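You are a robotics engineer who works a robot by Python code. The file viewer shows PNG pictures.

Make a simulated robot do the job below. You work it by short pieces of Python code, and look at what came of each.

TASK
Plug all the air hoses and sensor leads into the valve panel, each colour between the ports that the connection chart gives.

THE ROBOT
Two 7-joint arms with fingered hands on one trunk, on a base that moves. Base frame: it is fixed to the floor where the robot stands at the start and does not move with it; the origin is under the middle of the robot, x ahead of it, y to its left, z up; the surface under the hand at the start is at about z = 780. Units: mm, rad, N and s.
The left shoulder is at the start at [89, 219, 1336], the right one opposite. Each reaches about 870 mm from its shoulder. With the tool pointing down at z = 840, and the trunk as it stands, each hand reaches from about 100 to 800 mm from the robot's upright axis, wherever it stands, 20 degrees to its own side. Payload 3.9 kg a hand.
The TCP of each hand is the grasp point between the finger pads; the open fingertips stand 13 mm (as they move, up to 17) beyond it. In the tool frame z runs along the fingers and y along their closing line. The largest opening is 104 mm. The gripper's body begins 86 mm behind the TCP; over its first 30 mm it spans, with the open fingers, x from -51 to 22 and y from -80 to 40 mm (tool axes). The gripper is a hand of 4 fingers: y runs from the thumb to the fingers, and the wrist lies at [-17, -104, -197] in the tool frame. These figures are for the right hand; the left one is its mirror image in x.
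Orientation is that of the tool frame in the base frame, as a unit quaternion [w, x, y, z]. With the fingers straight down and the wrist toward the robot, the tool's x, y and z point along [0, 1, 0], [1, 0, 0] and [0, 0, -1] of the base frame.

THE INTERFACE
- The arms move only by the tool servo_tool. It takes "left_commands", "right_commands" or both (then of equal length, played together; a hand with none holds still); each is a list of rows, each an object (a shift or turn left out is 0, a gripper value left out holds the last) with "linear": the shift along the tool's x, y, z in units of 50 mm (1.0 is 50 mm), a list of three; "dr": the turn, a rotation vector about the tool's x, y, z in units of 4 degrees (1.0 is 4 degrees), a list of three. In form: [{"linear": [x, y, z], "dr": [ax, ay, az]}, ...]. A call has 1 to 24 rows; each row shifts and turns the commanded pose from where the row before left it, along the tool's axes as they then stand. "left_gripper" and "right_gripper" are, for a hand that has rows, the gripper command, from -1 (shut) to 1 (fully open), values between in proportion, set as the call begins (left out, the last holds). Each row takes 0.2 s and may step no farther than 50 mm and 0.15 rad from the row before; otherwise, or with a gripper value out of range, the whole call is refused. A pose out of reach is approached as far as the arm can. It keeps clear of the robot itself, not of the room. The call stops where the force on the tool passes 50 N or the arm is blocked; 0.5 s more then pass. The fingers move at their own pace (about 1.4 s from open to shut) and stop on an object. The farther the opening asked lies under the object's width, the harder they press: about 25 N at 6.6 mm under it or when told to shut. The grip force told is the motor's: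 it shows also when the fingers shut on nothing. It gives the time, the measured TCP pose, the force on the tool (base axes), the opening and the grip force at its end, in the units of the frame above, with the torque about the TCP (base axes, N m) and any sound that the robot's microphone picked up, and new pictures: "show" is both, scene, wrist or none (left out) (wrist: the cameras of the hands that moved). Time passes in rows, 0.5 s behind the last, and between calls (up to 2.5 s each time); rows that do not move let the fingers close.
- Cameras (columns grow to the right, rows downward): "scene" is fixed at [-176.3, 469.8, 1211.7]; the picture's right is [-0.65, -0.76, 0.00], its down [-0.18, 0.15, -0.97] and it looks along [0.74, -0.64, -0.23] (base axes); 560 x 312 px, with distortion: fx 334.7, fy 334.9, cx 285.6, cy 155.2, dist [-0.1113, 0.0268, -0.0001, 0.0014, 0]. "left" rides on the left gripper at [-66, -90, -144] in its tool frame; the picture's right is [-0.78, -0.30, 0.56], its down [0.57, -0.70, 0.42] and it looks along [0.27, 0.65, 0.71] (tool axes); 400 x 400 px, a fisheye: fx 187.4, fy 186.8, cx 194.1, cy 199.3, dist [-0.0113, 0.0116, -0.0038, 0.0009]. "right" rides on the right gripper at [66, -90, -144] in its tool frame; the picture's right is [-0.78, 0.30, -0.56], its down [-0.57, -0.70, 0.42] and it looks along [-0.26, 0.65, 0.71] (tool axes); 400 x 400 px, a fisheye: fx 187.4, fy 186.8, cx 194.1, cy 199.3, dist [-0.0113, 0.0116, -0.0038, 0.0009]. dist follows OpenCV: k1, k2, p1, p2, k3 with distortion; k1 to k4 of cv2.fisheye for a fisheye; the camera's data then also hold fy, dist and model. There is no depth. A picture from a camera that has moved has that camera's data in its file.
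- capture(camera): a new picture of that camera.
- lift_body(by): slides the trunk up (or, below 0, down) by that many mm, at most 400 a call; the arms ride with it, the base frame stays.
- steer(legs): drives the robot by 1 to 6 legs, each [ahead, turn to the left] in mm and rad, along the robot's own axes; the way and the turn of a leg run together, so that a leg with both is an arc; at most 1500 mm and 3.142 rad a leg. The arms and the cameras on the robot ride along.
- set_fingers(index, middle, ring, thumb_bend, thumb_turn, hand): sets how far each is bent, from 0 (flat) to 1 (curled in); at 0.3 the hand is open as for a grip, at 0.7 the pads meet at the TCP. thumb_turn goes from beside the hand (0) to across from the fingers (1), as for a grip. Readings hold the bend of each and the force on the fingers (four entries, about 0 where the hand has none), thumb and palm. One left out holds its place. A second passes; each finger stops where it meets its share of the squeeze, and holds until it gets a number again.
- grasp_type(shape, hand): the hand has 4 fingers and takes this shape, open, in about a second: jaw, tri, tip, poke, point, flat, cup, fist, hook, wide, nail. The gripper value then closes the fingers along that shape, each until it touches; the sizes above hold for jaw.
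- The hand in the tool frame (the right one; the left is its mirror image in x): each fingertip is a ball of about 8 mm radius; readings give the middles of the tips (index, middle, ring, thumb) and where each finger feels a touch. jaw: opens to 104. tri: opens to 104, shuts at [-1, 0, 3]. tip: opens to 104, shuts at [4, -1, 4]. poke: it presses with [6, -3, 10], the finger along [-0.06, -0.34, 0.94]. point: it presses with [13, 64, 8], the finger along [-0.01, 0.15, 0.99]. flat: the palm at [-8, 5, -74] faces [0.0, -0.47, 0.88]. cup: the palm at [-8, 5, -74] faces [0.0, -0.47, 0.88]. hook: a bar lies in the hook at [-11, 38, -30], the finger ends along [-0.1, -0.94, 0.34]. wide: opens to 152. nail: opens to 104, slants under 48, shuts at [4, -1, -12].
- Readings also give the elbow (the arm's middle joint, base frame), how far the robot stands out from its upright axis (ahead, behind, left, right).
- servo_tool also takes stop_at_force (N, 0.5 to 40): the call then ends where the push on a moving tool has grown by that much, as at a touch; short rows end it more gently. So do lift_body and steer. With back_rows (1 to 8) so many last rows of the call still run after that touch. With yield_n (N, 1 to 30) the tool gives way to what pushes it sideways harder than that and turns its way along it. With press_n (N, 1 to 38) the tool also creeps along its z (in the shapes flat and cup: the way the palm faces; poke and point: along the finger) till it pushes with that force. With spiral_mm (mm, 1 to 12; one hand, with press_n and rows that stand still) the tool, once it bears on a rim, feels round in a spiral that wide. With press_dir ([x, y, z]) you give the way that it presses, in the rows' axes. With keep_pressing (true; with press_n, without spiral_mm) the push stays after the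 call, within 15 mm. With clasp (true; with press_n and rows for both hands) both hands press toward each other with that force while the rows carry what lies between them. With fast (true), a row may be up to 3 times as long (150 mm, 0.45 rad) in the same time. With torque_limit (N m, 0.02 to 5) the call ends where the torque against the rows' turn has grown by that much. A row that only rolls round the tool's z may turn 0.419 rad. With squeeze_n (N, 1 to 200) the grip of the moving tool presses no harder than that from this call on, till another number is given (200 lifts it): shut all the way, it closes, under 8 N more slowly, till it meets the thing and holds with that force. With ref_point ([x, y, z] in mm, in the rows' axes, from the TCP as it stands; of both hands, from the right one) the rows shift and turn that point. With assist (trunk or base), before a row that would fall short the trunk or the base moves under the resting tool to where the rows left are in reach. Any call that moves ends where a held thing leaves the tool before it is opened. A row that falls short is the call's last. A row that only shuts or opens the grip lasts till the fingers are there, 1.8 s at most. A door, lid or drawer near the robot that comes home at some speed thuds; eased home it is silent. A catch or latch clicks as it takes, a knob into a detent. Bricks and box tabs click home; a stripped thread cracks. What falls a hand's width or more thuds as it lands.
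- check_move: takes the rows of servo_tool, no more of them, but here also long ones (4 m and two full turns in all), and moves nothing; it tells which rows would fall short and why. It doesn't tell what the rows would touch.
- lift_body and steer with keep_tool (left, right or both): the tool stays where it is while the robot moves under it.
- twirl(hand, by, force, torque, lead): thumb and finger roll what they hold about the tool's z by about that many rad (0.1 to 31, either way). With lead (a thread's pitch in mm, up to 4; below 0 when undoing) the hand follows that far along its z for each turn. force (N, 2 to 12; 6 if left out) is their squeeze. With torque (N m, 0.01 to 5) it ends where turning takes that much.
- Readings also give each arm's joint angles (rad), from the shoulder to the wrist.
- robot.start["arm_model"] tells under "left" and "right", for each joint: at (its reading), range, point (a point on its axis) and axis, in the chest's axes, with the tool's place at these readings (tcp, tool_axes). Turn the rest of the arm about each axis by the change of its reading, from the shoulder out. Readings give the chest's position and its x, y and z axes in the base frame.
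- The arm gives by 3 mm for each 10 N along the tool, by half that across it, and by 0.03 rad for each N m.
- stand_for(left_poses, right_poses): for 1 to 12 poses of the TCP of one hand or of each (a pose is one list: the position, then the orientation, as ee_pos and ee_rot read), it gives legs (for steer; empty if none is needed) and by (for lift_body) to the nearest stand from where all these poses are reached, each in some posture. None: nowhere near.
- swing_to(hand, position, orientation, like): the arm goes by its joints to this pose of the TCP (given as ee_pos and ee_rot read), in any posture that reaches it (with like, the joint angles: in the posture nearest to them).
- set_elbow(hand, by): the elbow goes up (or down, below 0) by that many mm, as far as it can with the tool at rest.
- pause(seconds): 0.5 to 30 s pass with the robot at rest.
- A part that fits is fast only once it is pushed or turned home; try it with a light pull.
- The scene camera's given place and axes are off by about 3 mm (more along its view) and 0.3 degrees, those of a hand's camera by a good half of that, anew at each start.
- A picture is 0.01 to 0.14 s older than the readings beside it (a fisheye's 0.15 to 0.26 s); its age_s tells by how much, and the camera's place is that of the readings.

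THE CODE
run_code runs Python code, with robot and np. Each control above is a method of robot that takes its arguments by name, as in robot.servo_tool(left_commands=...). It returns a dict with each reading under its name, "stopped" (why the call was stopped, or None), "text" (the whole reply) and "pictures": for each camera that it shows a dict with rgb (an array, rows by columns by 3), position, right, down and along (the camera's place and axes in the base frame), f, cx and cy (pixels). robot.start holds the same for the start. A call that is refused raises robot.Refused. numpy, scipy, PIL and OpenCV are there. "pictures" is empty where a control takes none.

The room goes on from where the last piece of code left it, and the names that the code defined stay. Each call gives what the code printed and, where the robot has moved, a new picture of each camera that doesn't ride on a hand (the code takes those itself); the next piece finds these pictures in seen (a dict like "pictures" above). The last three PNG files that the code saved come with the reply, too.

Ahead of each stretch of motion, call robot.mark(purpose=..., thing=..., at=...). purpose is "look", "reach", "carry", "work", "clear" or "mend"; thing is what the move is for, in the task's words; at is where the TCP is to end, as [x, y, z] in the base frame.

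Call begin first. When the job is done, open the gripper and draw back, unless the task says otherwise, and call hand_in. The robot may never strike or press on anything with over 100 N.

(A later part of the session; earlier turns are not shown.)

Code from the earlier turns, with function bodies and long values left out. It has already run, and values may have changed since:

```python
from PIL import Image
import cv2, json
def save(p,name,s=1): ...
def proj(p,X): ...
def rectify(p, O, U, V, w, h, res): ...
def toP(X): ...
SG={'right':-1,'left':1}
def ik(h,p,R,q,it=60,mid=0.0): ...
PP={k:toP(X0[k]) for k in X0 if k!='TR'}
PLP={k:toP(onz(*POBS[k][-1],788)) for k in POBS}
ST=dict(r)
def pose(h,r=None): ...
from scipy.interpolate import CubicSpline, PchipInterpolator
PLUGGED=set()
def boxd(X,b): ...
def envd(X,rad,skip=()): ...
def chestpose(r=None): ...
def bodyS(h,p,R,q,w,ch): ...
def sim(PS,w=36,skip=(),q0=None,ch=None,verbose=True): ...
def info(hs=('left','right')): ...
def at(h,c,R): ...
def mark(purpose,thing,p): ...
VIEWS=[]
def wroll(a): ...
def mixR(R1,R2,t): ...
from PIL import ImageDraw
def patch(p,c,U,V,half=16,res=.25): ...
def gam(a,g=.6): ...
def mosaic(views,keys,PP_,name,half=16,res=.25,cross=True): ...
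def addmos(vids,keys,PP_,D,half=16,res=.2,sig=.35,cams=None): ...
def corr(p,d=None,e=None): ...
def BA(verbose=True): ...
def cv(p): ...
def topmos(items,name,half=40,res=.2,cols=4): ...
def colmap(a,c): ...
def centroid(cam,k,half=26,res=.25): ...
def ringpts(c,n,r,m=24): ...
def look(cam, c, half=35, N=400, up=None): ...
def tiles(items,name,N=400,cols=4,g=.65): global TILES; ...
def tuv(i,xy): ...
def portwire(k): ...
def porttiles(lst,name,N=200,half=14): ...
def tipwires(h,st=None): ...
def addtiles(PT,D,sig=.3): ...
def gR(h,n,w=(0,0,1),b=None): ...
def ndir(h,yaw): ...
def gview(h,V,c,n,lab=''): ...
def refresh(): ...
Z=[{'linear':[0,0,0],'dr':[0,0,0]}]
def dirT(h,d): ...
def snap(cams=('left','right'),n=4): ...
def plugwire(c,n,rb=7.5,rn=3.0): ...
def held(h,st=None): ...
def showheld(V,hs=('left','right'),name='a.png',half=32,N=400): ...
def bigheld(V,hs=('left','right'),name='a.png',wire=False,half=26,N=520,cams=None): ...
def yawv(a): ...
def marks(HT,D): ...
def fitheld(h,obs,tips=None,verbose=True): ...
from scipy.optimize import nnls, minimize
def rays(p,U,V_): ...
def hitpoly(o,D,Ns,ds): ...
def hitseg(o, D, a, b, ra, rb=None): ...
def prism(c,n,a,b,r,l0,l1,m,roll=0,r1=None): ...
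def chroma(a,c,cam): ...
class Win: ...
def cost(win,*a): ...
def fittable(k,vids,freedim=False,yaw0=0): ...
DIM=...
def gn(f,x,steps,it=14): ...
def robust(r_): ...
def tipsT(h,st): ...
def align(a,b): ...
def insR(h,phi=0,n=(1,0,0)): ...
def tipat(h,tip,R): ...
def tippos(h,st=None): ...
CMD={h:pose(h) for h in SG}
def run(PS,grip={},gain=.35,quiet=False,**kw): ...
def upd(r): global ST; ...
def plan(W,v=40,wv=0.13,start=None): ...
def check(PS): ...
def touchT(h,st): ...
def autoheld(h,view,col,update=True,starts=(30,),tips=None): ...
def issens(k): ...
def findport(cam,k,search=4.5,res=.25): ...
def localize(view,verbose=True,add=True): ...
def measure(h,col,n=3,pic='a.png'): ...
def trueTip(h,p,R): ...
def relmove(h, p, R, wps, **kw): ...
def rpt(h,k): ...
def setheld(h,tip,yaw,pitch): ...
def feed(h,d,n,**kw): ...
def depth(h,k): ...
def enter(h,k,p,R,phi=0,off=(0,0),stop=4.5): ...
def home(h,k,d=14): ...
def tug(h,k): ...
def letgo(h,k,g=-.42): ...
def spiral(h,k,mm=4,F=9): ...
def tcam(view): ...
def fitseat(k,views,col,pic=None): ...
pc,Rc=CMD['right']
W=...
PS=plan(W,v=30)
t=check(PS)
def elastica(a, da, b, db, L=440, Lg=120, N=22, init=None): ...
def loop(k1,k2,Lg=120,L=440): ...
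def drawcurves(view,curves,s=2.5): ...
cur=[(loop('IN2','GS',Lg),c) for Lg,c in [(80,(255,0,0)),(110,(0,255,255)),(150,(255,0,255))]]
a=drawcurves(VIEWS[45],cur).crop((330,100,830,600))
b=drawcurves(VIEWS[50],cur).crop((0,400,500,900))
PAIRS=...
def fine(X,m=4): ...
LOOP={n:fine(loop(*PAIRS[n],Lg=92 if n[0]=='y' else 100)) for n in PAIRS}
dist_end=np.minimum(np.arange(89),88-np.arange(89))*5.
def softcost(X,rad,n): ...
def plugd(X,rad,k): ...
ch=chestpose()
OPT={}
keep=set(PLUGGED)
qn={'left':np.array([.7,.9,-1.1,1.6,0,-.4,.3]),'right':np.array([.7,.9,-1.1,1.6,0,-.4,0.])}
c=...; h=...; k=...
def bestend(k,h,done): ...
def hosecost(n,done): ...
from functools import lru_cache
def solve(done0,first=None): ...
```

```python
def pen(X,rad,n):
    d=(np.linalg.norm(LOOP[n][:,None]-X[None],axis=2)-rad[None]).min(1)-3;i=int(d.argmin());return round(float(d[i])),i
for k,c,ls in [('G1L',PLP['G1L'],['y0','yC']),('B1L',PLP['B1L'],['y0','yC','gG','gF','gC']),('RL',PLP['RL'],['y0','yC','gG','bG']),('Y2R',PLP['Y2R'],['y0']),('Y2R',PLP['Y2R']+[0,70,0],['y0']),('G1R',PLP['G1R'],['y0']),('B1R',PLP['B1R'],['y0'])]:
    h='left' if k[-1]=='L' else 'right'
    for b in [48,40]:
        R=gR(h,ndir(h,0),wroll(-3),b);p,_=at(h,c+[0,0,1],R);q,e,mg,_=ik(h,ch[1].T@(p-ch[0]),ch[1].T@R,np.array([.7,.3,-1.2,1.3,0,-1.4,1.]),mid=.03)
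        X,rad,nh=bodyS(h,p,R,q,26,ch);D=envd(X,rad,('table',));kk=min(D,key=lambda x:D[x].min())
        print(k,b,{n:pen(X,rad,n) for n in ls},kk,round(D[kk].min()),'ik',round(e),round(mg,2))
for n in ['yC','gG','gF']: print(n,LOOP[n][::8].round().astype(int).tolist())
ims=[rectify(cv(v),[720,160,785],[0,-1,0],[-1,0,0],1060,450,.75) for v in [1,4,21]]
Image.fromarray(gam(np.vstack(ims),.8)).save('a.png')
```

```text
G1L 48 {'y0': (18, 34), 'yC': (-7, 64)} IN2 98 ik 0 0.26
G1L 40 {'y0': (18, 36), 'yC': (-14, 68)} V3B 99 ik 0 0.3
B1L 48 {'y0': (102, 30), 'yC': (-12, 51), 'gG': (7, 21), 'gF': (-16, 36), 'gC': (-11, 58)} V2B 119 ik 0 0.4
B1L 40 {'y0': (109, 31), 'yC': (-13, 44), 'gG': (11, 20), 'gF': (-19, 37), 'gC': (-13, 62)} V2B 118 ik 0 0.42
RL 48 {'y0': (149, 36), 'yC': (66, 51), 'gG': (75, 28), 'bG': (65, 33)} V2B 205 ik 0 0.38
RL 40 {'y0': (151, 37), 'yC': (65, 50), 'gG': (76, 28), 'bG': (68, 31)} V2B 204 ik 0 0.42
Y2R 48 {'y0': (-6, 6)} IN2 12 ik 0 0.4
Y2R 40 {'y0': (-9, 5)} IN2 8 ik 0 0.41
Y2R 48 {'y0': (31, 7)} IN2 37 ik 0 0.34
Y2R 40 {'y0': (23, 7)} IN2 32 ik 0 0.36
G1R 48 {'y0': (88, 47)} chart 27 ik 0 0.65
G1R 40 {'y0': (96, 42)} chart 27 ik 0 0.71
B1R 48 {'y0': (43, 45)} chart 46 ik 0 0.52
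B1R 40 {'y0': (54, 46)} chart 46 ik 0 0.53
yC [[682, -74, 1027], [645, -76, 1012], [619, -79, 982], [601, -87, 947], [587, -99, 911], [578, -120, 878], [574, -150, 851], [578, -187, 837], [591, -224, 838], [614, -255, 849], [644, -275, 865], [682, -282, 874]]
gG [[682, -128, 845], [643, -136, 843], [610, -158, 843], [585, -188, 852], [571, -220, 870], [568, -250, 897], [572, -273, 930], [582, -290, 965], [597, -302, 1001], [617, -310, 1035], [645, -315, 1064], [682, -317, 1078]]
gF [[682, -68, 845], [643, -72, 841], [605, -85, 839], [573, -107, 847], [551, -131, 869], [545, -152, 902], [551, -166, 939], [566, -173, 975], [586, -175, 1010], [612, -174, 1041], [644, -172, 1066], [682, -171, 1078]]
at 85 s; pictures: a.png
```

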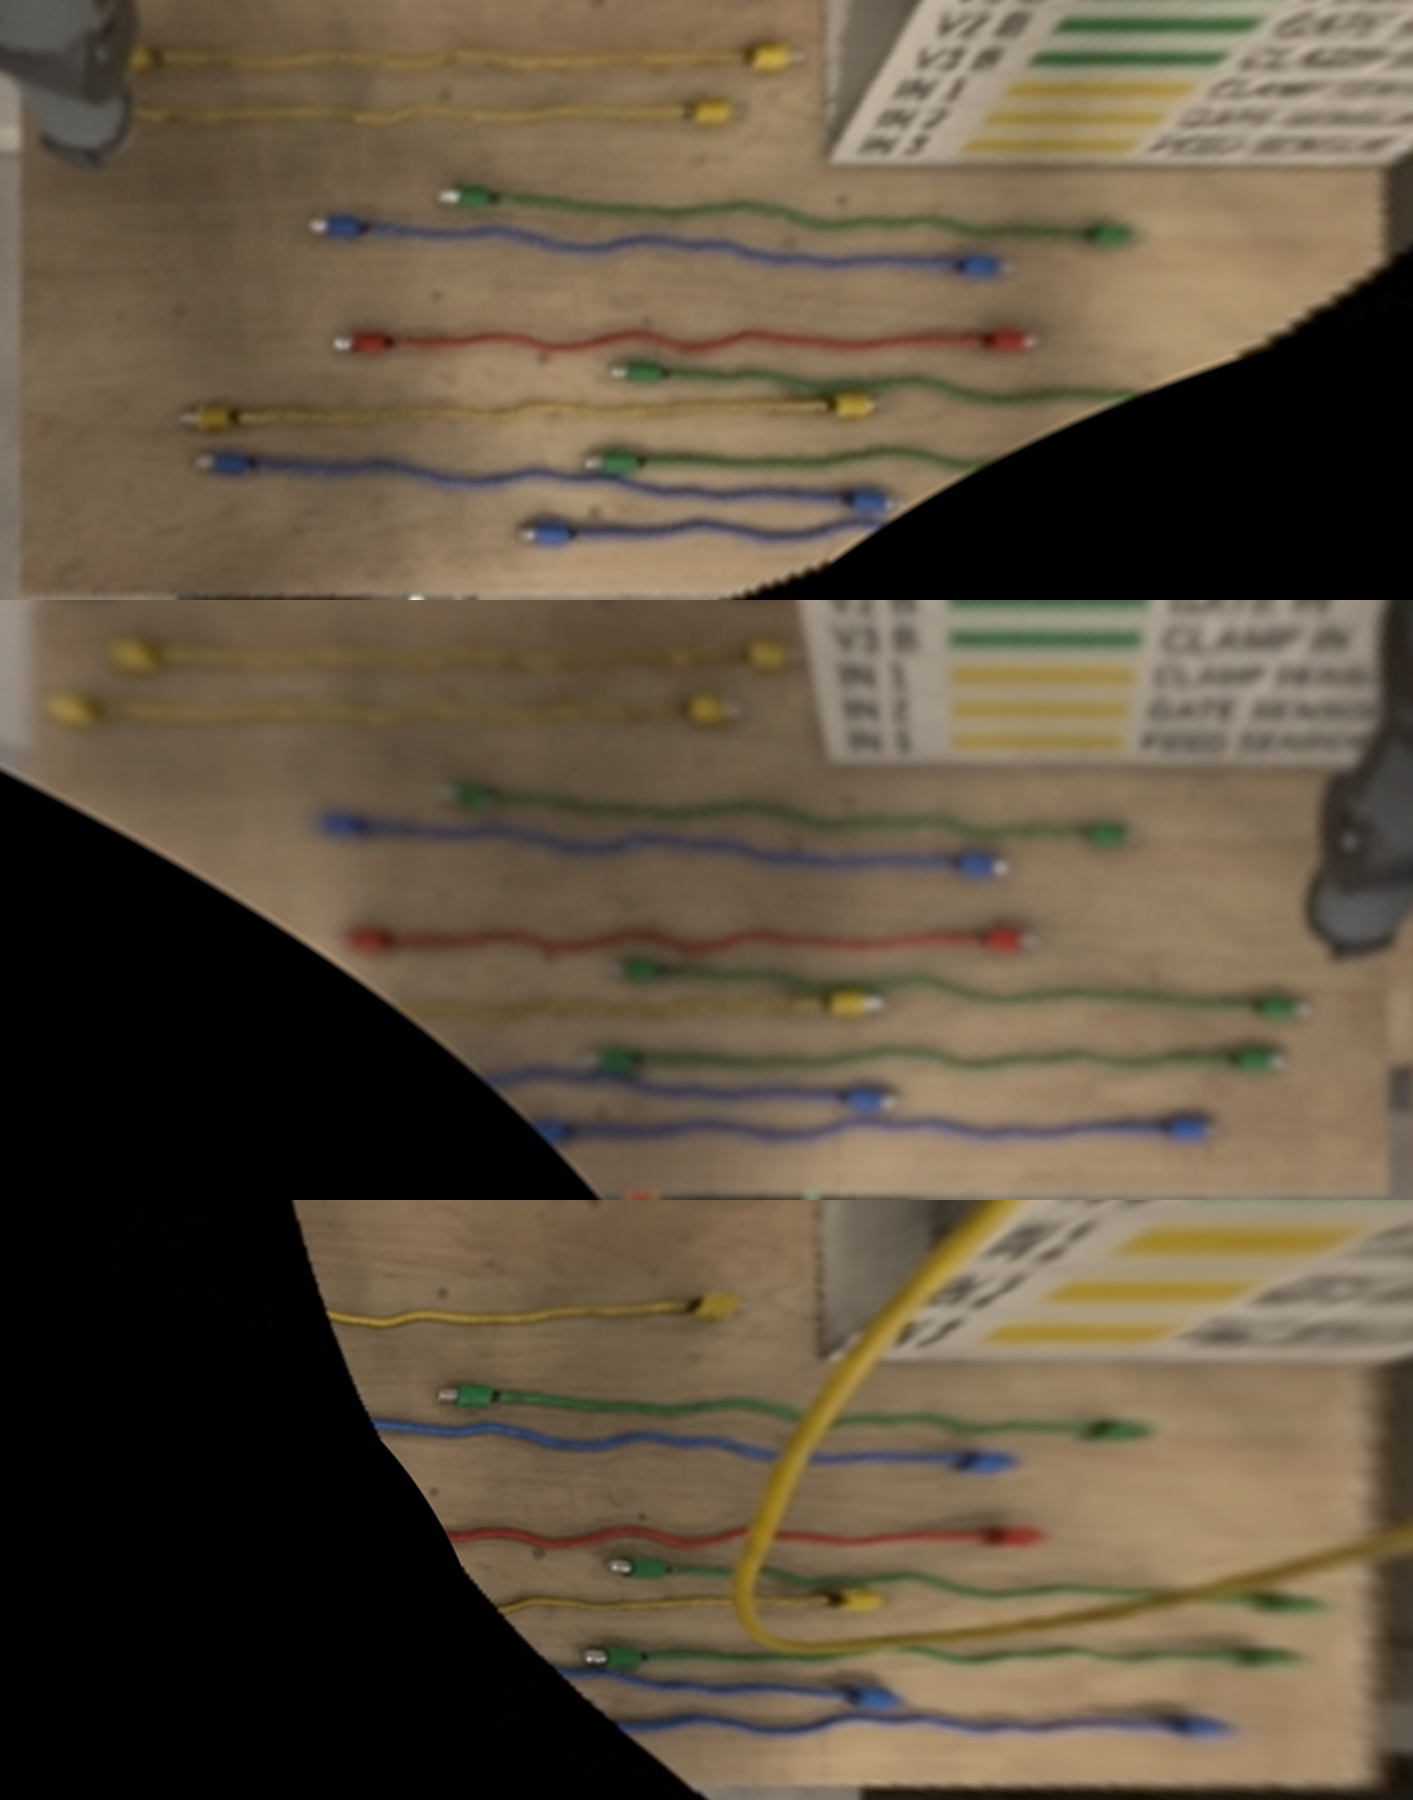

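```python
DONE=['y0']
_envd=envd
def envd(X,rad,skip=()):
    out=_envd(X,rad,skip)
    for n in DONE:
        if n not in skip: out['~'+n]=np.linalg.norm(LOOP[n][:,None]-X[None],axis=2).min(0)-rad-3
    return out
def pickR(h,yaw=0,roll=-1.5): return gR(h,ndir(h,yaw),wroll(roll))
def pickc(h,c,yaw=0,z=792.5): return np.r_[(np.asarray(c,float)-2.5*ndir(h,yaw))[:2],z]
def pickway(h,c,yaw=0,du=0,roll=-1.5):
    R=pickR(h,yaw,roll);return [at(h,pickc(h,c,yaw,825)+[du,0,0]-8*ndir(h,yaw),R),at(h,pickc(h,c,yaw,797),R)]
def touchdown(h,F=3.):
    r=upd(robot.servo_tool(**{h+'_commands':Z*4},press_n=F,press_dir=dirT(h,[0,0,-1])))
    p,R=pose(h);CMD[h]=(p-toP(ST[h+'_force'])*.35,R);info([h])
def shut(hs):
    r=upd(robot.servo_tool(**{h+'_commands':Z*2 for h in hs},**{h+'_gripper':-1 for h in hs}));info(hs)
    for h in hs: setheld(h,[27.5,0,-2.5],0,0);print(h,'touch',ST.get(h+'_touch'))
def fitlying(k,views,yaw0=0,c0=None,sig=2.,z=787.4,update=True):
    h='left' if k[-1]=='L' else 'right';dm=DIM['Y' if k[0]=='Y' else 'A'];c0=np.r_[(PLP[k] if c0 is None else np.asarray(c0,float))[:2],z]
    wins=[Win(tcam(v),c0,k[0],half=22) for v in views]
    def f(x):
        res=[]
        for w in wins:
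            r_,reg=w.model(c0+x[:3],ndir(h,x[3]),np.radians(30),x[4:6],dm);res+=[robust(r_),[np.sqrt(reg/.06)]]
        return np.r_[np.concatenate(res),x[:2]/sig,x[2]/.4,(x[3]-yaw0)/5,x[4]/.3,(x[5]+.1)/.15]
    x,e,C=gn(f,[0,0,0,yaw0,0,-.1],[.4,.4,.3,1.2,.04,.04]);f(x)
    print(k,(c0+x[:3]).round(1),'moved',x[:3].round(1),'yaw %.1f'%x[3],'cost %.0f'%e)
    if update: PLP[k]=c0+x[:3];YAW[k]=x[3]
    return np.hstack([w.pic(240) for w in wins])
YAW={}
def savepics(ims,name):
    W_=max(i.shape[1] for i in ims);Image.fromarray(np.vstack([np.pad(i,((0,0),(0,W_-i.shape[1]),(0,0))) for i in ims])).save(name)
im=fitlying('Y2L',[VIEWS[49]])
h='left'
W={'left':[at(h,[628,70,865],gR(h,yawv(75)))]+pickway(h,PLP['Y2L'],YAW['Y2L']),
   'right':[at('right',[600,-270,1020],gR('right',yawv(-45)))]}
PS=plan(W,v=35);q=sim(PS,28,skip=('table',));t=check(PS)
if 'short' not in t:
    mark('reach','second yellow sensor lead, left plug',PS['left'][-1][0])
    r=run(PS,grip={'left':-.5,'right':-.5});info()
    V=snap(n=2)
    savepics([im,fitlying('Y2L',[V['left']],update=False)],'a.png')
    tiles([gview(h,V,PLP['Y2L'],ndir(h,YAW['Y2L']))],'b.png',N=400)
```

```text
Y2L [636.4 103.5 787.4] moved [-0.2 -1.1 -0. ] yaw -0.4 cost 61
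left n 8 ikerr 0 margin (np.float64(0.44), 0, 4) q [ 0.49  0.65 -1.06  1.4  -0.32 -1.45  1.02] [('P', (44.7, 6, 9)), ('mani', (54.1, 6, 9)), ('footL', (55.1, 7, 5)), ('air', (65.0, 5, 29))]
right n 8 ikerr 0 margin (np.float64(0.1), 0, 4) q [ 0.74  0.64 -1.15  2.13 -0.21 -1.63  0.55] [('~y0', (62.2, 1, 10)), ('GS', (83.6, 0, 10)), ('GI', (85.6, 0, 0)), ('FS', (92.2, 7, 0))]
arm-arm (144, 6)
check: every row is in reach
left end err [-0.6 -0.3  2.3] [0.13 0.02 0.22]
right end err [-0.5 -0.1 -0.8] [-0.14 -0.1   0.27]
left pinch [635.7 100.7 799.3] F [-0.5  0.   0. ] w 26.7 gf 0.0 tips [-9.3, 20.1, 3.8] [0.6, -22.0, 2.8] ff [0.0, 0.0, 0.0, 0.1, 0.0, 0.0] q [ 0.49  0.65 -1.06  1.41 -0.31 -1.46  1.02]
right pinch [ 599.5 -270.1 1019.2] F [ 0.1  0.4 -0.2] w 25.4 gf 0.1 tips [8.7, 19.9, 5.4] [0.1, -22.4, 3.3] ff [0.0, 0.1, 0.0, 0.0, 0.0, 0.0] q [ 0.73  0.64 -1.14  2.13 -0.21 -1.63  0.54]
Y2L [635.5  98.9 786. ] moved [-0.9 -4.6 -1.4] yaw 0.4 cost 373
at 87 s; pictures: scene, a.png, b.png
```

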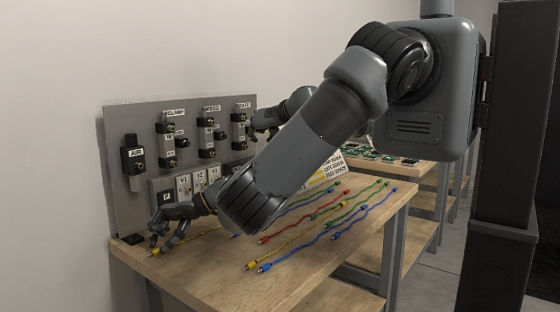

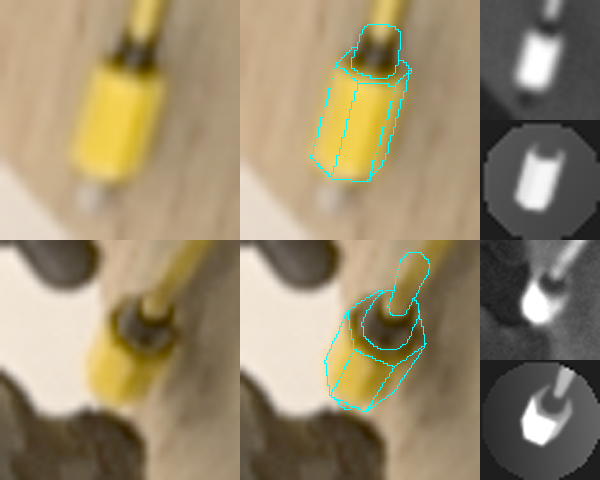

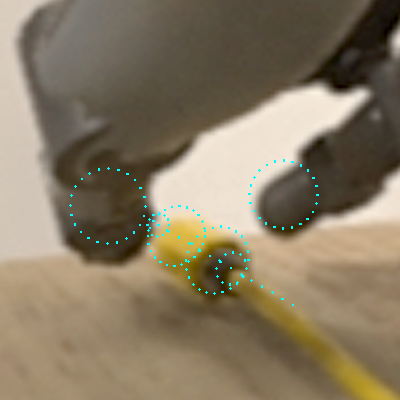

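```python
def touchdown(h,F=3.5,n=6):
    r=upd(robot.servo_tool(**{h+'_commands':Z*n},press_n=F,press_dir=dirT(h,[0,0,-1])))
    p,R=pose(h);CMD[h]=(p-toP(ST[h+'_force'])*.35,R);info([h])
touchdown('left');shut(['left'])
pc,Rc=CMD['left']
W={'left':[(pc+[0,5,12],Rc),(pc+[-15,85,30],Rc)],
   'right':[at('right',[615,-262,900],gR('right',yawv(-75))),at('right',[628,-275,840],pickR('right'))]}
PS=plan(W,v=30);q=sim(PS,26,skip=('table',));t=check(PS)
if 'short' not in t and ST['left_touch'][0] is not None:
    mark('reach','second yellow sensor lead, right plug',PS['right'][-1][0])
    r=run(PS);info()
    V=snap(n=3);localize(V['right'])
    save(V['right'],'b.png',2)
    savepics([fitlying('Y2R',[V['right']],c0=[637,-288,788],sig=10),autoheld('left',V['left'],'Y').pic(240)],'a.png')
```

```text
left pinch [636.1 100.8 789.7] F [ 0.4 -0.1  1.2] w 26.7 gf 0.0 tips [-9.3, 20.1, 3.8] [0.6, -22.0, 2.8] ff [0.1, 0.1, 0.0, 0.0, 1.2, 0.0] q [ 0.49  0.64 -1.06  1.38 -0.32 -1.45  1.03]
left pinch [635.9 101.  789.2] F [-0.5  0.   0.6] w 11.6 gf 11.4 tips [-7.5, 11.9, 3.1] [1.3, -11.9, 2.2] ff [10.9, 0.0, 0.0, 0.0, 10.4, 0.0] q [ 0.49  0.64 -1.06  1.38 -0.32 -1.45  1.03]
left touch [[-6.3, 7.4, 4.3], None, None, [-1.6, -6.4, 1.5]]
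left n 8 ikerr 0 margin (np.float64(0.55), 0, 6) q [ 0.4   0.87 -0.97  1.54 -0.27 -1.36  1.  ] [('P', (46.7, 0, 9)), ('mani', (55.5, 0, 9)), ('footL', (55.7, 0, 5)), ('air', (71.0, 3, 29))]
right n 8 ikerr 0 margin (np.float64(0.15), 6, 6) q [ 0.75  0.08 -1.2   1.09 -0.26 -1.85  1.07] [('IN1', (48.1, 7, 6)), ('V3A', (49.2, 7, 9)), ('~y0', (53.2, 7, 0)), ('inblk', (57.5, 7, 6))]
arm-arm (41, 4)
check: every row is in reach
left end err [ 1.1 -1.2  0.5] [-0.    0.15  0.07]
right end err [-0.5 -0.   0.2] [-0.24 -0.12 -0.18]
left pinch [622.  184.6 819.8] F [ 0.8 -0.7 -1. ] w 12.1 gf 10.8 tips [-7.5, 11.9, 3.1] [1.3, -11.9, 2.2] ff [10.5, 0.0, 0.1, 0.1, 10.5, 0.0] q [ 0.4   0.87 -0.97  1.54 -0.27 -1.36  1.  ]
right pinch [ 627.6 -275.   840.2] F [0.8 0.5 0.2] w 25.4 gf 0.0 tips [8.7, 19.9, 5.4] [0.1, -22.4, 3.3] ff [0.0, 0.0, 0.0, 0.1, 0.0, 0.0] q [ 0.75  0.07 -1.2   1.09 -0.26 -1.86  1.07]
loc v55 [ 2.9   2.98 -0.24 -0.1   0.14 -0.01] {'FO': [-4.5, 3.1], 'V2A': [-3.4, 0.9], 'V2B': [-3.3, 0.2], 'V3A': [-4.7, 0.6], 'V3B': [-4.6, -0.1]} rms 0.4
Y2R [ 639.  -282.9  787.1] moved [ 2.   5.1 -0.3] yaw 2.1 cost 73
left v54 c [ 1.9 -0.9 -4.2] yaw -8.0 pitch -1.6 roll 23 tip [27.6 -4.5 -4.9] sd [0.8 0.7 0.6] cost 183 | tips [[-0.9, -13.4, 0.3], [0.6, 11.9, 2.7]] touch [[-0.0, -8.7, 0.3], [0.4, 5.3, 1.9]]
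at 92 s; pictures: scene, b.png, a.png
```

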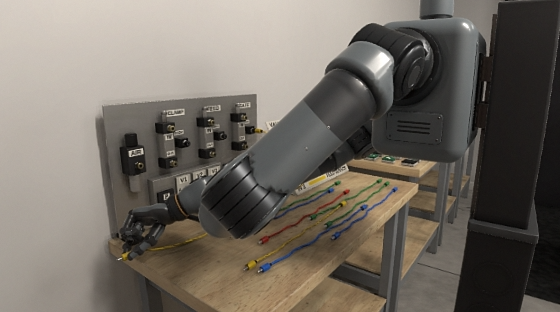

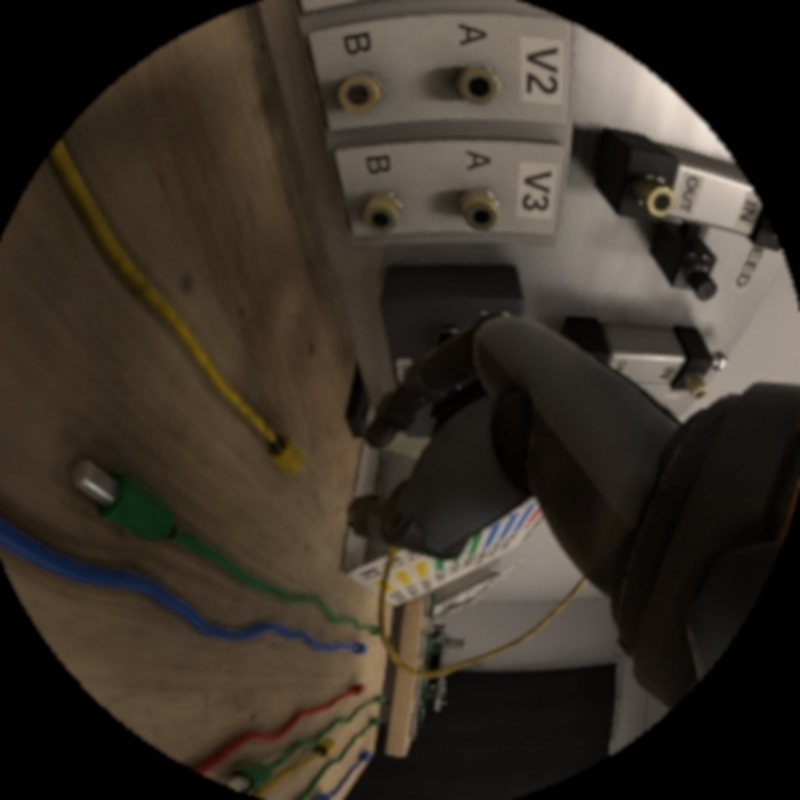

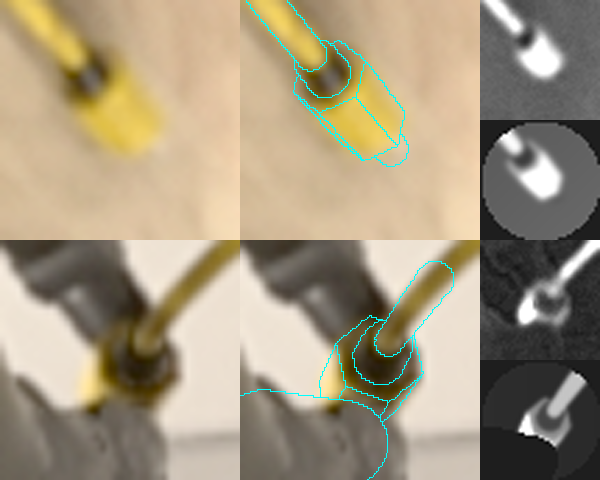

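```python
h='right';p,R=V[h]['true']
PS=relmove(h,p,R,[at(h,pickc(h,PLP['Y2R'],YAW['Y2R'],815),pickR(h,YAW['Y2R'])),at(h,pickc(h,PLP['Y2R'],YAW['Y2R'],794.5),pickR(h,YAW['Y2R']))],v=20);q=sim(PS,26,skip=('table',))
r=run(PS);info([h])
V=snap((h,),n=1);localize(V[h]);tiles([gview(h,V,PLP['Y2R']-V[h]['dx'][:3],ndir(h,YAW['Y2R']))],'b.png',N=300)
touchdown(h);shut([h])
pl,Rl=CMD['left'];pr_,Rr_=CMD['right']
W={'left':[(pl+[-5,-25,35],Rl),at('left',[610,60,950],gR('left',yawv(45))),tipat('left',PP['CS']+[-75,55,15],insR('left'))],
   'right':[(pr_+[-3,3,22],Rr_),at('right',[615,-245,880],gR('right',yawv(-50))),tipat('right',PP['IN1']+[-40,8,12],insR('right',-15))]}
PS=plan(W,v=30,wv=.11);q=sim(PS,16,skip=('table',));t=check(PS)
```

```text
right n 4 ikerr 0 margin (np.float64(0.18), 0, 6) q [ 0.73  0.06 -1.24  0.96 -0.26 -1.71  1.13] [('IN1', (43.2, 1, 6)), ('~y0', (45.6, 2, 36)), ('V3B', (46.0, 3, 9)), ('V3A', (47.4, 0, 9))]
arm-arm (57, 0)
right end err [-0.6 -1.1 -1.4] [-0.21  0.18 -0.27]
right pinch [ 635.7 -284.4  793.2] F [ 0.2 -0.1 -1.1] w 25.4 gf 0.1 tips [8.7, 19.9, 5.4] [0.1, -22.4, 3.3] ff [0.0, 0.0, 0.0, 0.1, 0.0, 0.1] q [ 0.74  0.06 -1.25  0.96 -0.24 -1.72  1.14]
loc v56 [ 1.52  1.37  0.17 -0.07  0.05 -0.04] {'V2A': [-1.4, 0.9], 'V2B': [-1.4, 0.2], 'V3A': [-2.2, 0.7], 'V3B': [-2.4, -0.2]} rms 0.5
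right pinch [ 636.6 -284.9  789.3] F [-1.1 -0.4  4.2] w 25.3 gf 0.1 tips [8.7, 19.9, 5.4] [-1.0, -22.1, 3.0] ff [1.0, 0.0, 0.0, 0.0, 2.9, 0.0] q [ 0.74  0.05 -1.26  0.94 -0.24 -1.71  1.15]
right pinch [ 636.2 -283.9  790.8] F [1.5 0.2 3.7] w 2.9 gf 21.4 tips [8.4, 14.5, 5.5] [-0.8, -13.2, 4.7] ff [5.4, 0.0, 0.0, 0.0, 1.8, 0.0] q [ 0.74  0.05 -1.26  0.94 -0.25 -1.71  1.15]
right touch [[10.0, 12.6, 11.4], None, None, [2.3, -5.9, 3.7]]
left n 17 ikerr 0 margin (np.float64(0.26), 14, 4) q [ 0.53  1.62 -0.93  2.25 -0.02 -0.21  0.53] [('air', (75.3, 1, 9)), ('AIR', (80.3, 3, 29)), ('CO', (90.9, 12, 0)), ('CI', (92.4, 16, 0))]
right n 17 ikerr 0 margin (np.float64(0.25), 1, 6) q [ 0.9   0.99 -1.49  1.91 -0.07 -0.59  0.32] [('~y0', (43.9, 16, 10)), ('V3B', (47.3, 0, 9)), ('IN2', (48.1, 16, 10)), ('IN1', (50.2, 0, 27))]
arm-arm (48, 1)
check: every row is in reach
at 96 s; pictures: scene, b.png
```

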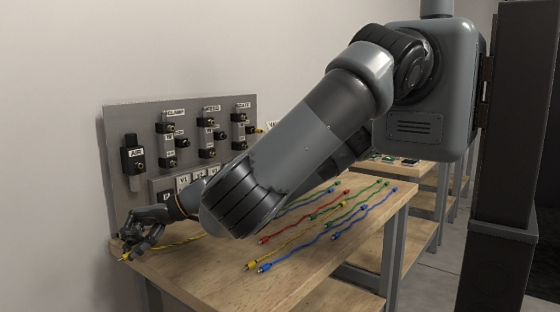

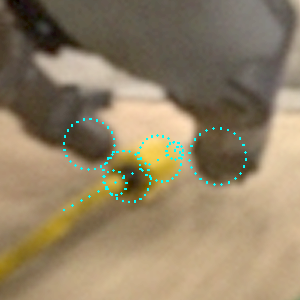

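```python
pc,Rc=CMD[h]
r=run({h:[(pc+[0,0,.7],Rc),(pc+[0,0,1.5],Rc)]},gain=0);info([h]);print(ST['right_touch'])
V=snap((h,),n=2);savepics([autoheld(h,V[h],'Y').pic(300)],'a.png')
```

```text
right end err [-0.4  0.5  1.1] [ 0.44 -0.2   0.18]
right pinch [ 636.7 -284.3  790.4] F [1.2 0.5 0.8] w 3.1 gf 17.6 tips [8.0, 10.1, 5.3] [-6.0, -9.5, 1.5] ff [27.3, 0.0, 0.0, 0.0, 25.4, 0.0] q [ 0.73  0.06 -1.25  0.95 -0.25 -1.71  1.15]
[[4.7, 6.9, 4.6], None, None, [-1.8, -6.2, 1.9]]
right v57 c [ 0.8 -0.5 -0.6] yaw 3.4 pitch 6.8 roll 33 tip [26.5  1.   2.5] sd [1.1 0.9 0.8] cost 520 | tips [[0.2, 11.8, -1.9], [3.5, -10.7, 7.0]] touch [[1.3, 7.9, 0.3], [1.6, -6.4, 4.3]]
at 97 s; pictures: scene, a.png
```

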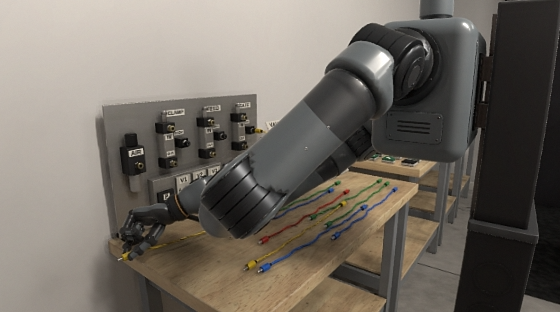

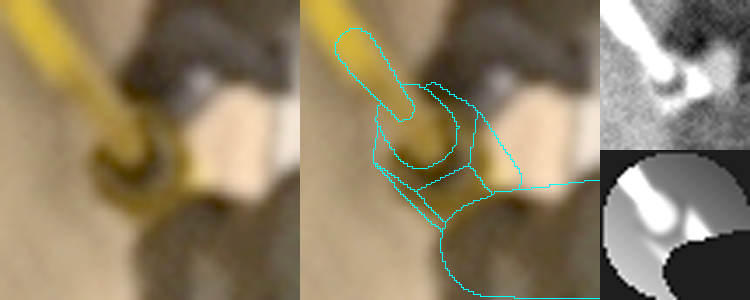

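```python
for x in SG: setheld(x,[27,0,-3.5],0,0)
pl,Rl=CMD['left'];pr_,Rr_=CMD['right']
W={'left':[(pl+[-5,-25,35],Rl),at('left',[610,60,950],gR('left',yawv(45))),tipat('left',PP['CS']+[-70,55,15],insR('left'))],
   'right':[(pr_+[-3,3,22],Rr_),at('right',[615,-245,880],gR('right',yawv(-50))),tipat('right',PP['IN1']+[-20,2,4],insR('right',-15))]}
PS=plan(W,v=30,wv=.11);q=sim(PS,16,skip=('table',));t=check(PS)
if 'short' not in t:
    mark('carry','second yellow sensor lead to IN 1 and CLAMP SENSOR',PS['right'][-1][0])
    r=run(PS);info()
    V=snap(n=3)
    ws=[autoheld(x,V[x],'Y') for x in SG];savepics([np.hstack([w.pic(300) for w in ws])],'a.png')
    for x in SG: localize(V[x])
    Image.fromarray(np.hstack([cv2.resize(V[x]['rgb'],(700,700),interpolation=cv2.INTER_CUBIC) for x in ['left','right']])).save('b.png')
    HT=bigheld(V,half=30,N=380,name='c.png')
```

```text
left n 17 ikerr 0 margin (np.float64(0.29), 12, 4) q [ 0.75  1.66 -1.15  2.18  0.07  0.    0.45] [('air', (75.4, 1, 9)), ('AIR', (80.7, 2, 29)), ('CI', (88.7, 16, 0)), ('CO', (89.8, 12, 0))]
right n 17 ikerr 0 margin (np.float64(0.24), 1, 6) q [ 0.92  0.97 -1.5   1.83 -0.07 -0.53  0.33] [('~y0', (28.7, 16, 50)), ('IN2', (30.6, 16, 10)), ('IN1', (37.7, 16, 0)), ('V3B', (47.6, 0, 9))]
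arm-arm (46, 1)
check: every row is in reach
left end err [-1.  -1.9  0. ] [-0.04 -0.03 -0.4 ]
right end err [ 0.9 -0.2  0.2] [ 0.3  -0.08  0.43]
left pinch [ 615.3  -21.2 1045.8] F [ 0.2 -0.2 -0.9] w 11.5 gf 11.1 tips [-7.5, 11.9, 3.1] [-0.1, -12.3, 2.5] ff [10.1, 0.0, 0.0, 0.0, 10.0, 0.1] q [ 0.74  1.66 -1.14  2.18  0.07  0.01  0.45]
right pinch [ 667.3 -279.3  881.7] F [-0.4 -0.3  0.3] w 4.9 gf 11.3 tips [8.1, 12.7, 5.2] [-0.8, -11.8, 3.0] ff [13.3, 0.1, 0.0, 0.0, 13.1, 0.1] q [ 0.9   0.97 -1.48  1.84 -0.07 -0.52  0.32]
right v59 c [ 0.3  0.9 -5.2] yaw 0.4 pitch 1.2 roll 6 tip [26.3  1.1 -4.7] sd [1.1 0.8 0.7] cost 167 | tips [[0.4, 14.3, -1.4], [0.9, -11.6, 1.8]] touch [[1.1, 8.5, -1.1], [-0.1, -5.5, 1.0]]
left v58 c [ 0.4 -0.6 -2. ] yaw -2.1 pitch 0.8 roll 31 tip [26.4 -1.6 -1.7] sd [1.  0.9 0.7] cost 139 | tips [[-0.9, -13.4, 0.3], [-0.1, 11.9, 1.4]] touch [[-0.5, -7.8, 0.1], [-0.5, 6.2, 0.9]]
loc v59 [ 0.38  0.67  1.41 -0.02 -0.06 -0.09] {'GO': [-1.1, -1.3], 'V1A': [0.7, -1.9], 'V1B': [0.5, -1.8], 'V2B': [0.0, -1.7], 'V3B': [-0.1, -1.7], 'IN3': [-0.4, -1.6]} rms 0.4
loc v58 [-0.22  0.23  0.58  0.01 -0.01 -0.04] {'AIR': [-0.3, -0.7], 'CO': [-0.4, -0.6], 'FO': [0.3, -0.4], 'P': [-0.5, -0.3], 'V1A': [0.2, -0.3], 'V1B': [-0.0, -0.6], 'V2A': [0.1, -0.6], 'V2B': [0.0, -0.2]} rms 0.3
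at 101 s; pictures: scene, a.png, b.png, c.png
```

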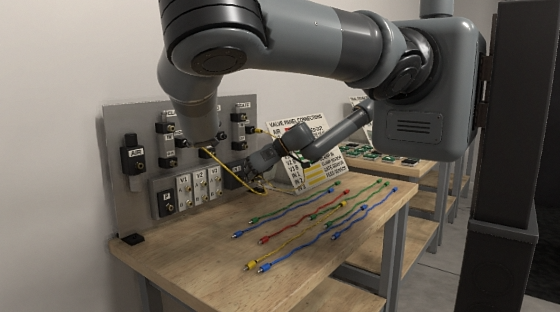

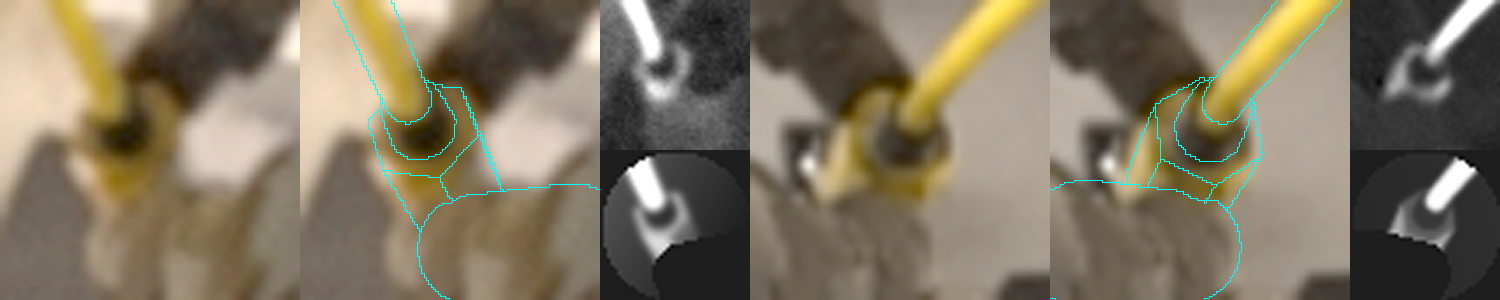

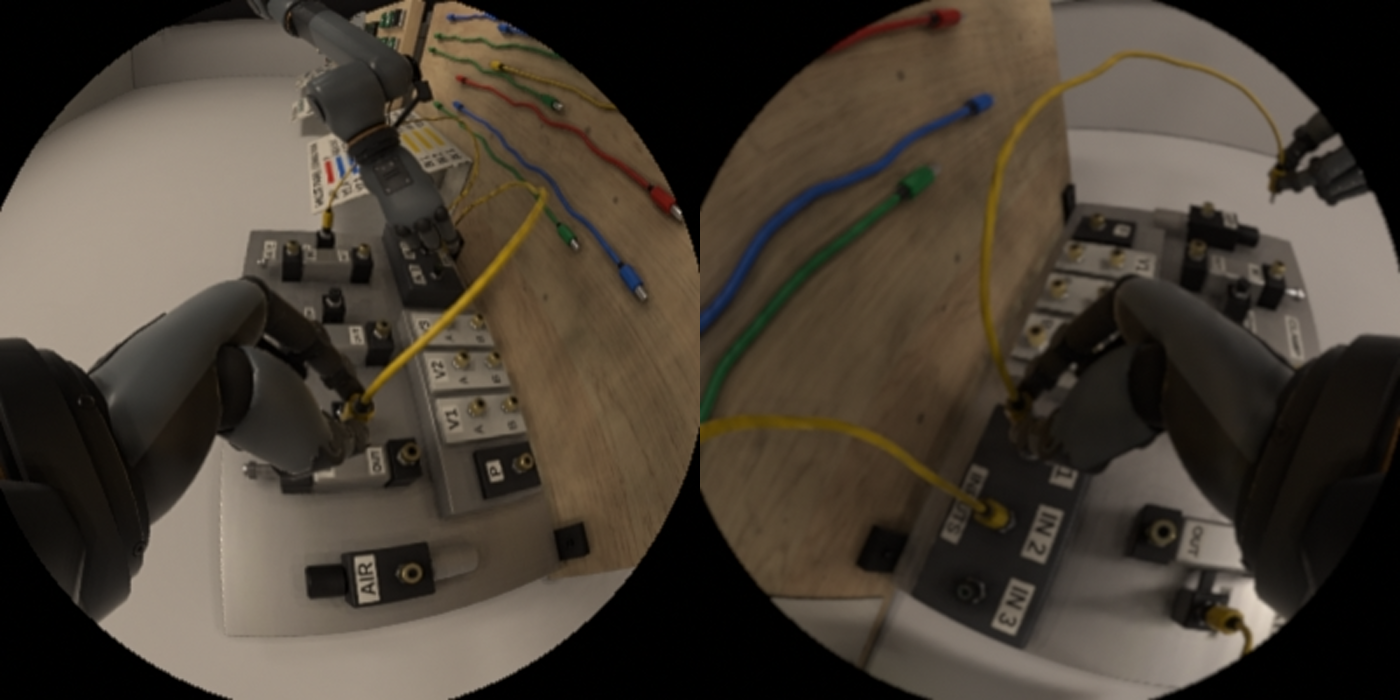

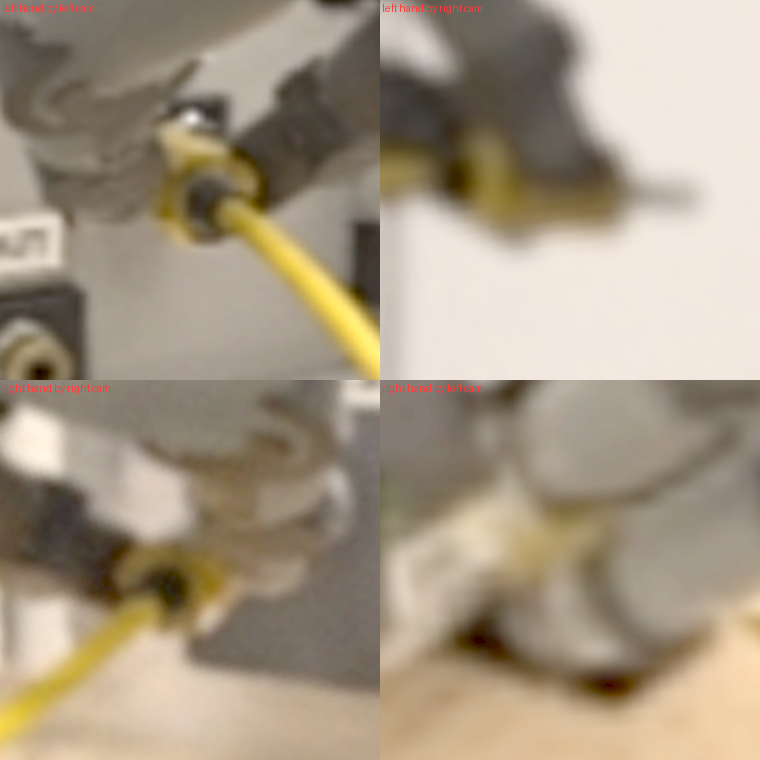

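```python
V2=snap(('right',),n=8);v=V2['right']
setheld('right',[26.3,1.1,-4.7],0.4,1.2)
w=autoheld('right',v,'Y',starts=(0,15,30,45))
a=v['rgb'][215:262,160:207].astype(float);a=np.clip(a*255/110,0,255)
ycc=chroma(v['rgb'][215:262,160:207],'Y',None)/(v['rgb'][215:262,160:207].astype(float).sum(-1)+10)
im1=cv2.resize(a.astype(np.uint8),(500,500),interpolation=cv2.INTER_CUBIC);im2=cv2.applyColorMap(cv2.resize(np.clip(ycc*800,0,255).astype(np.uint8),(500,500),interpolation=cv2.INTER_CUBIC),cv2.COLORMAP_VIRIDIS)[...,::-1]
savepics([np.hstack([im1,im2]),w.pic(400)],'a.png');print(w.u0,w.v0,w.n)
```

```text
right v60 c [ 0.6  0.8 -5. ] yaw -0.6 pitch 1.8 roll 6 tip [26.6  0.5 -4.2] sd [1.2 1.1 0.7] cost 165 | tips [[0.4, 14.3, -1.4], [0.9, -11.6, 1.8]] touch [[1.1, 8.5, -1.1], [-0.1, -5.5, 1.0]]
164 212 43
at 101 s; pictures: a.png
```

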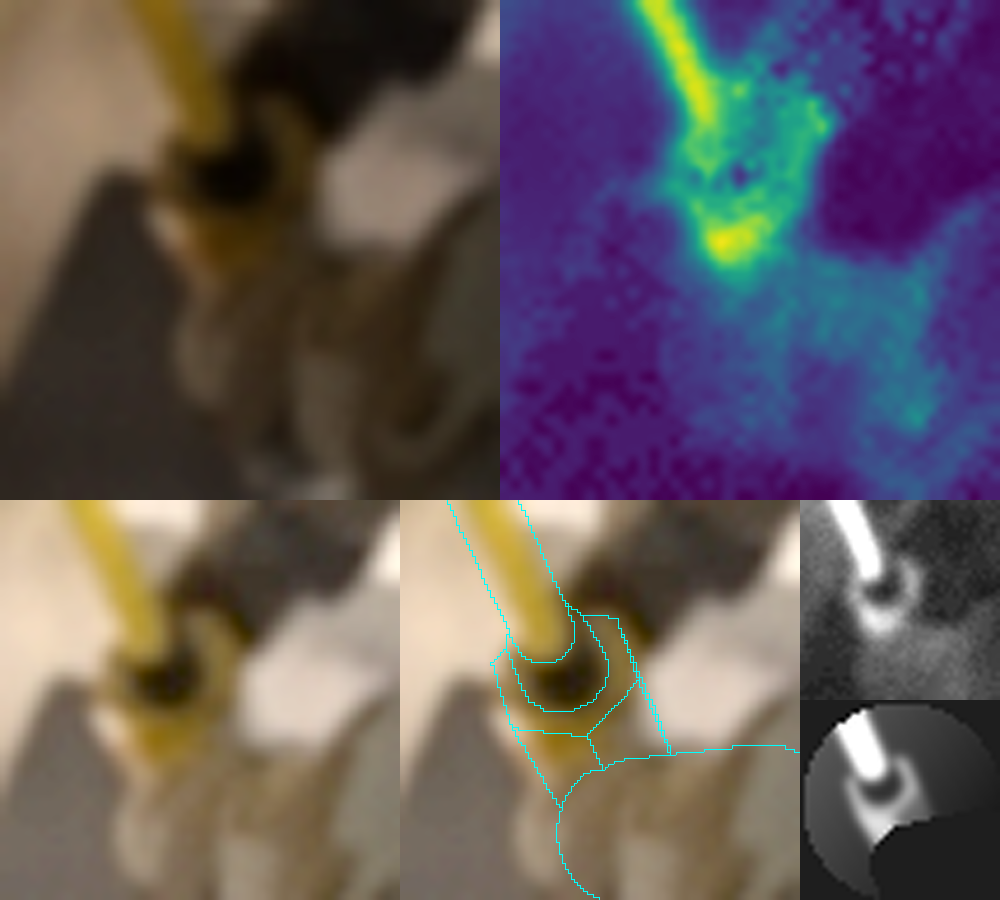

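```python
def approach(h,k,p,R,phi=0,u0=-5,off=(0,0)):
    R2=insR(h,phi);t,n=trueTip(h,p,R);d=t-PP[k];o=np.array([0,off[0],off[1]])
    wp=[tipat(h,PP[k]+o+[u0,0,0],R2)]
    if d[0]<-14: wp.insert(0,tipat(h,PP[k]+o+[u0-6,0,0],R2))
    PS=relmove(h,p,R,wp,v=12);r=run(PS,gain=0,quiet=True)
    v=snap((h,),n=2)[h];p,R=localize(v,verbose=False);t,n=trueTip(h,p,R);print('before port',(t-PP[k]).round(1),'loc',v['dx'][:3].round(1))
    return v,p,R
def enter2(h,k,p,R,off=(0,0),stop=4.5,goal=8):
    t,n=trueTip(h,p,R);d=t-PP[k];pc,Rc=CMD[h];lat=np.array([0,off[0]-d[1],off[1]-d[2]])
    n_=int(np.ceil((goal-d[0])/2.2))
    poses=[(pc+lat+[min(1,max(-3.5-d[0],0)),0,0],Rc)] if np.linalg.norm(lat)>.4 else []
    poses+=[(pc+lat+[(goal-d[0])*(i+1)/n_,0,0],Rc) for i in range(n_)]
    r=run({h:poses},gain=0,quiet=True,stop_at_force=stop);rpt(h,k)
    return depth(h,k)>4 and toP(ST[h+'_force'])[0]>-3.5
h='right';k='IN1';phi=-15
p,R=localize(v)
mark('work','plug the yellow lead into IN 1',tipat(h,PP[k]+[14,0,0],insR(h,phi))[0])
v,p,R=approach(h,k,p,R,phi)
ok=enter2(h,k,p,R);print(ok)
```

```text
loc v60 [ 0.37  0.66  1.41 -0.02 -0.06 -0.1 ] {'GO': [-1.1, -1.3], 'V1A': [0.7, -1.9], 'V1B': [0.5, -1.8], 'V2B': [0.0, -1.7], 'V3B': [-0.1, -1.7], 'IN3': [-0.4, -1.6]} rms 0.4
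before port [-7.8 -1.5 -1.3] loc [-0.7 -0.5 -0.2]
>> stopped in row 9 (right hand): the force on the tool changed by as much as was asked; the commanded pose now lies on the row's line, as far along as the tool got
right tip-port (reading) [ 4.7  0.7 -1. ] n [1.    0.001 0.001] F [-0.5 -2.1  0.1] T [-0.01 -0.01 -0.03] gf 21.6 ff [20.8, 0.1, 0.1, 0.1, 22.4, 0.1] touch [[7.0, 6.7, 3.9], None, None, [0.8, -7.7, 3.8]]
True
at 105 s; pictures: scene
```

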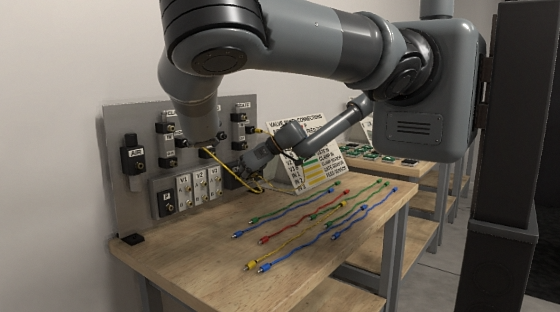

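```python
def home(h,k,phi=0,goal=23.5,down=1.5,stop=21):
    F=toP(ST[h+'_force']);w_=np.array([0,SG[h]*np.sin(np.radians(phi)),np.cos(np.radians(phi))]);l_=np.cross(w_,[1,0,0])
    lat=l_*np.clip(F@l_*.4,-1,1)-w_*np.clip(down-F@w_*.3,.3,2.2)
    d=goal-depth(h,k)+min(F[0],0)*.5;pc,Rc=CMD[h];n=int(np.ceil(d/2.5))
    poses=[(pc+[d*(i+1)/n,0,0]+lat*min(1,(i+1)/3),Rc) for i in range(n)]
    r=run({h:poses},gain=0,quiet=True,stop_at_force=stop);rpt(h,k)
    return 'snap' in r['text'] or 'click' in r['text']
ok=home(h,k,phi);print(ok)
if ok: ok=tug(h,k);print('held',ok)
V=snap(n=2)
its=[(cv(V[c]),PP[k]-[10,0,0],45,plugwire(PP[k]-[12,0,0],[1,0,0])[:2],c) for c in SG];tiles(its,'c.png',N=400)
```

```text
>> stopped in row 8 (right hand): the force on the tool changed by as much as was asked; the commanded pose now lies on the row's line, as far along as the tool got
right tip-port (reading) [ 9.9  0.3 -2.2] n [ 1.     0.    -0.012] F [-9.3 -5.   0.3] T [-0.01 -0.02 -0.12] gf 25.4 ff [23.2, 0.0, 0.1, 0.0, 28.2, 0.0] touch [[6.5, 5.8, 4.3], None, None, [-2.0, -6.8, 3.6]]
False
at 107 s; pictures: scene, c.png
```

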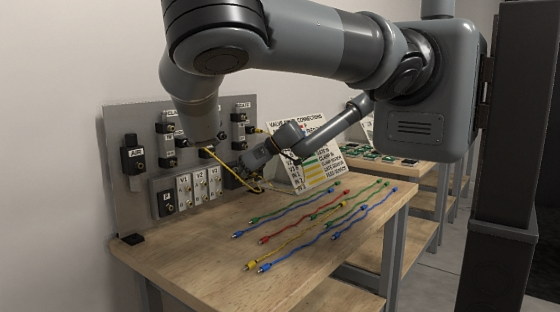

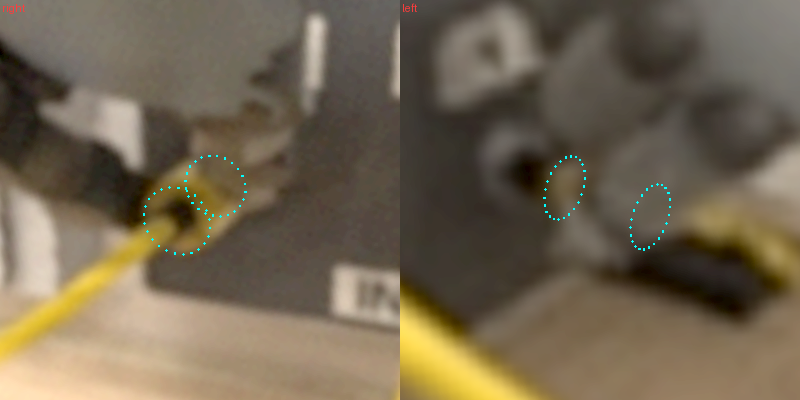

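```python
r=feed(h,[0,-2.2,0.2],2);rpt(h,k);ok='snap' in r['text']
if not ok:
    r=feed(h,[8,-1,0],5,stop_at_force=15);rpt(h,k);ok='snap' in r['text']
print(ok)
if ok: ok=tug(h,k);print('held',ok)
V=snap(n=2)
its=[(cv(V[c]),PP[k]-[10,0,0],45,plugwire(PP[k]-[12,0,0],[1,0,0])[:2],c) for c in SG];tiles(its,'c.png',N=400)
```

```text
right tip-port (reading) [10.2 -0.1 -2.1] n [ 1.     0.001 -0.009] F [-8.5 -2.7  0.4] T [-0.05 -0.03 -0.11] gf 25.4 ff [26.2, 0.0, 0.0, 0.0, 28.6, 0.0] touch [[5.8, 7.1, 3.4], None, None, [-1.4, -5.8, 2.9]]
>> heard: snap
right tip-port (reading) [13.5  0.8 -1.9] n [ 1.     0.005 -0.011] F [-14.3  -3.3   0.6] T [-0.05  0.01 -0.11] gf 25.0 ff [27.9, 0.1, 0.0, 0.0, 30.4, 0.0] touch [[6.1, 7.6, 4.0], None, None, [-0.4, -6.0, 2.8]]
True
right tip-port (reading) [11.  -1.9 -3.3] n [ 1.     0.005 -0.005] F [ 2.9  1.7 -0.5] T [ 0.   -0.07 -0.09] gf 25.3 ff [26.2, 0.0, 0.1, 0.0, 24.4, 0.0] touch [[6.7, 6.5, 4.5], None, None, [-0.1, -5.9, 4.0]]
held True
at 110 s; pictures: scene, c.png
```

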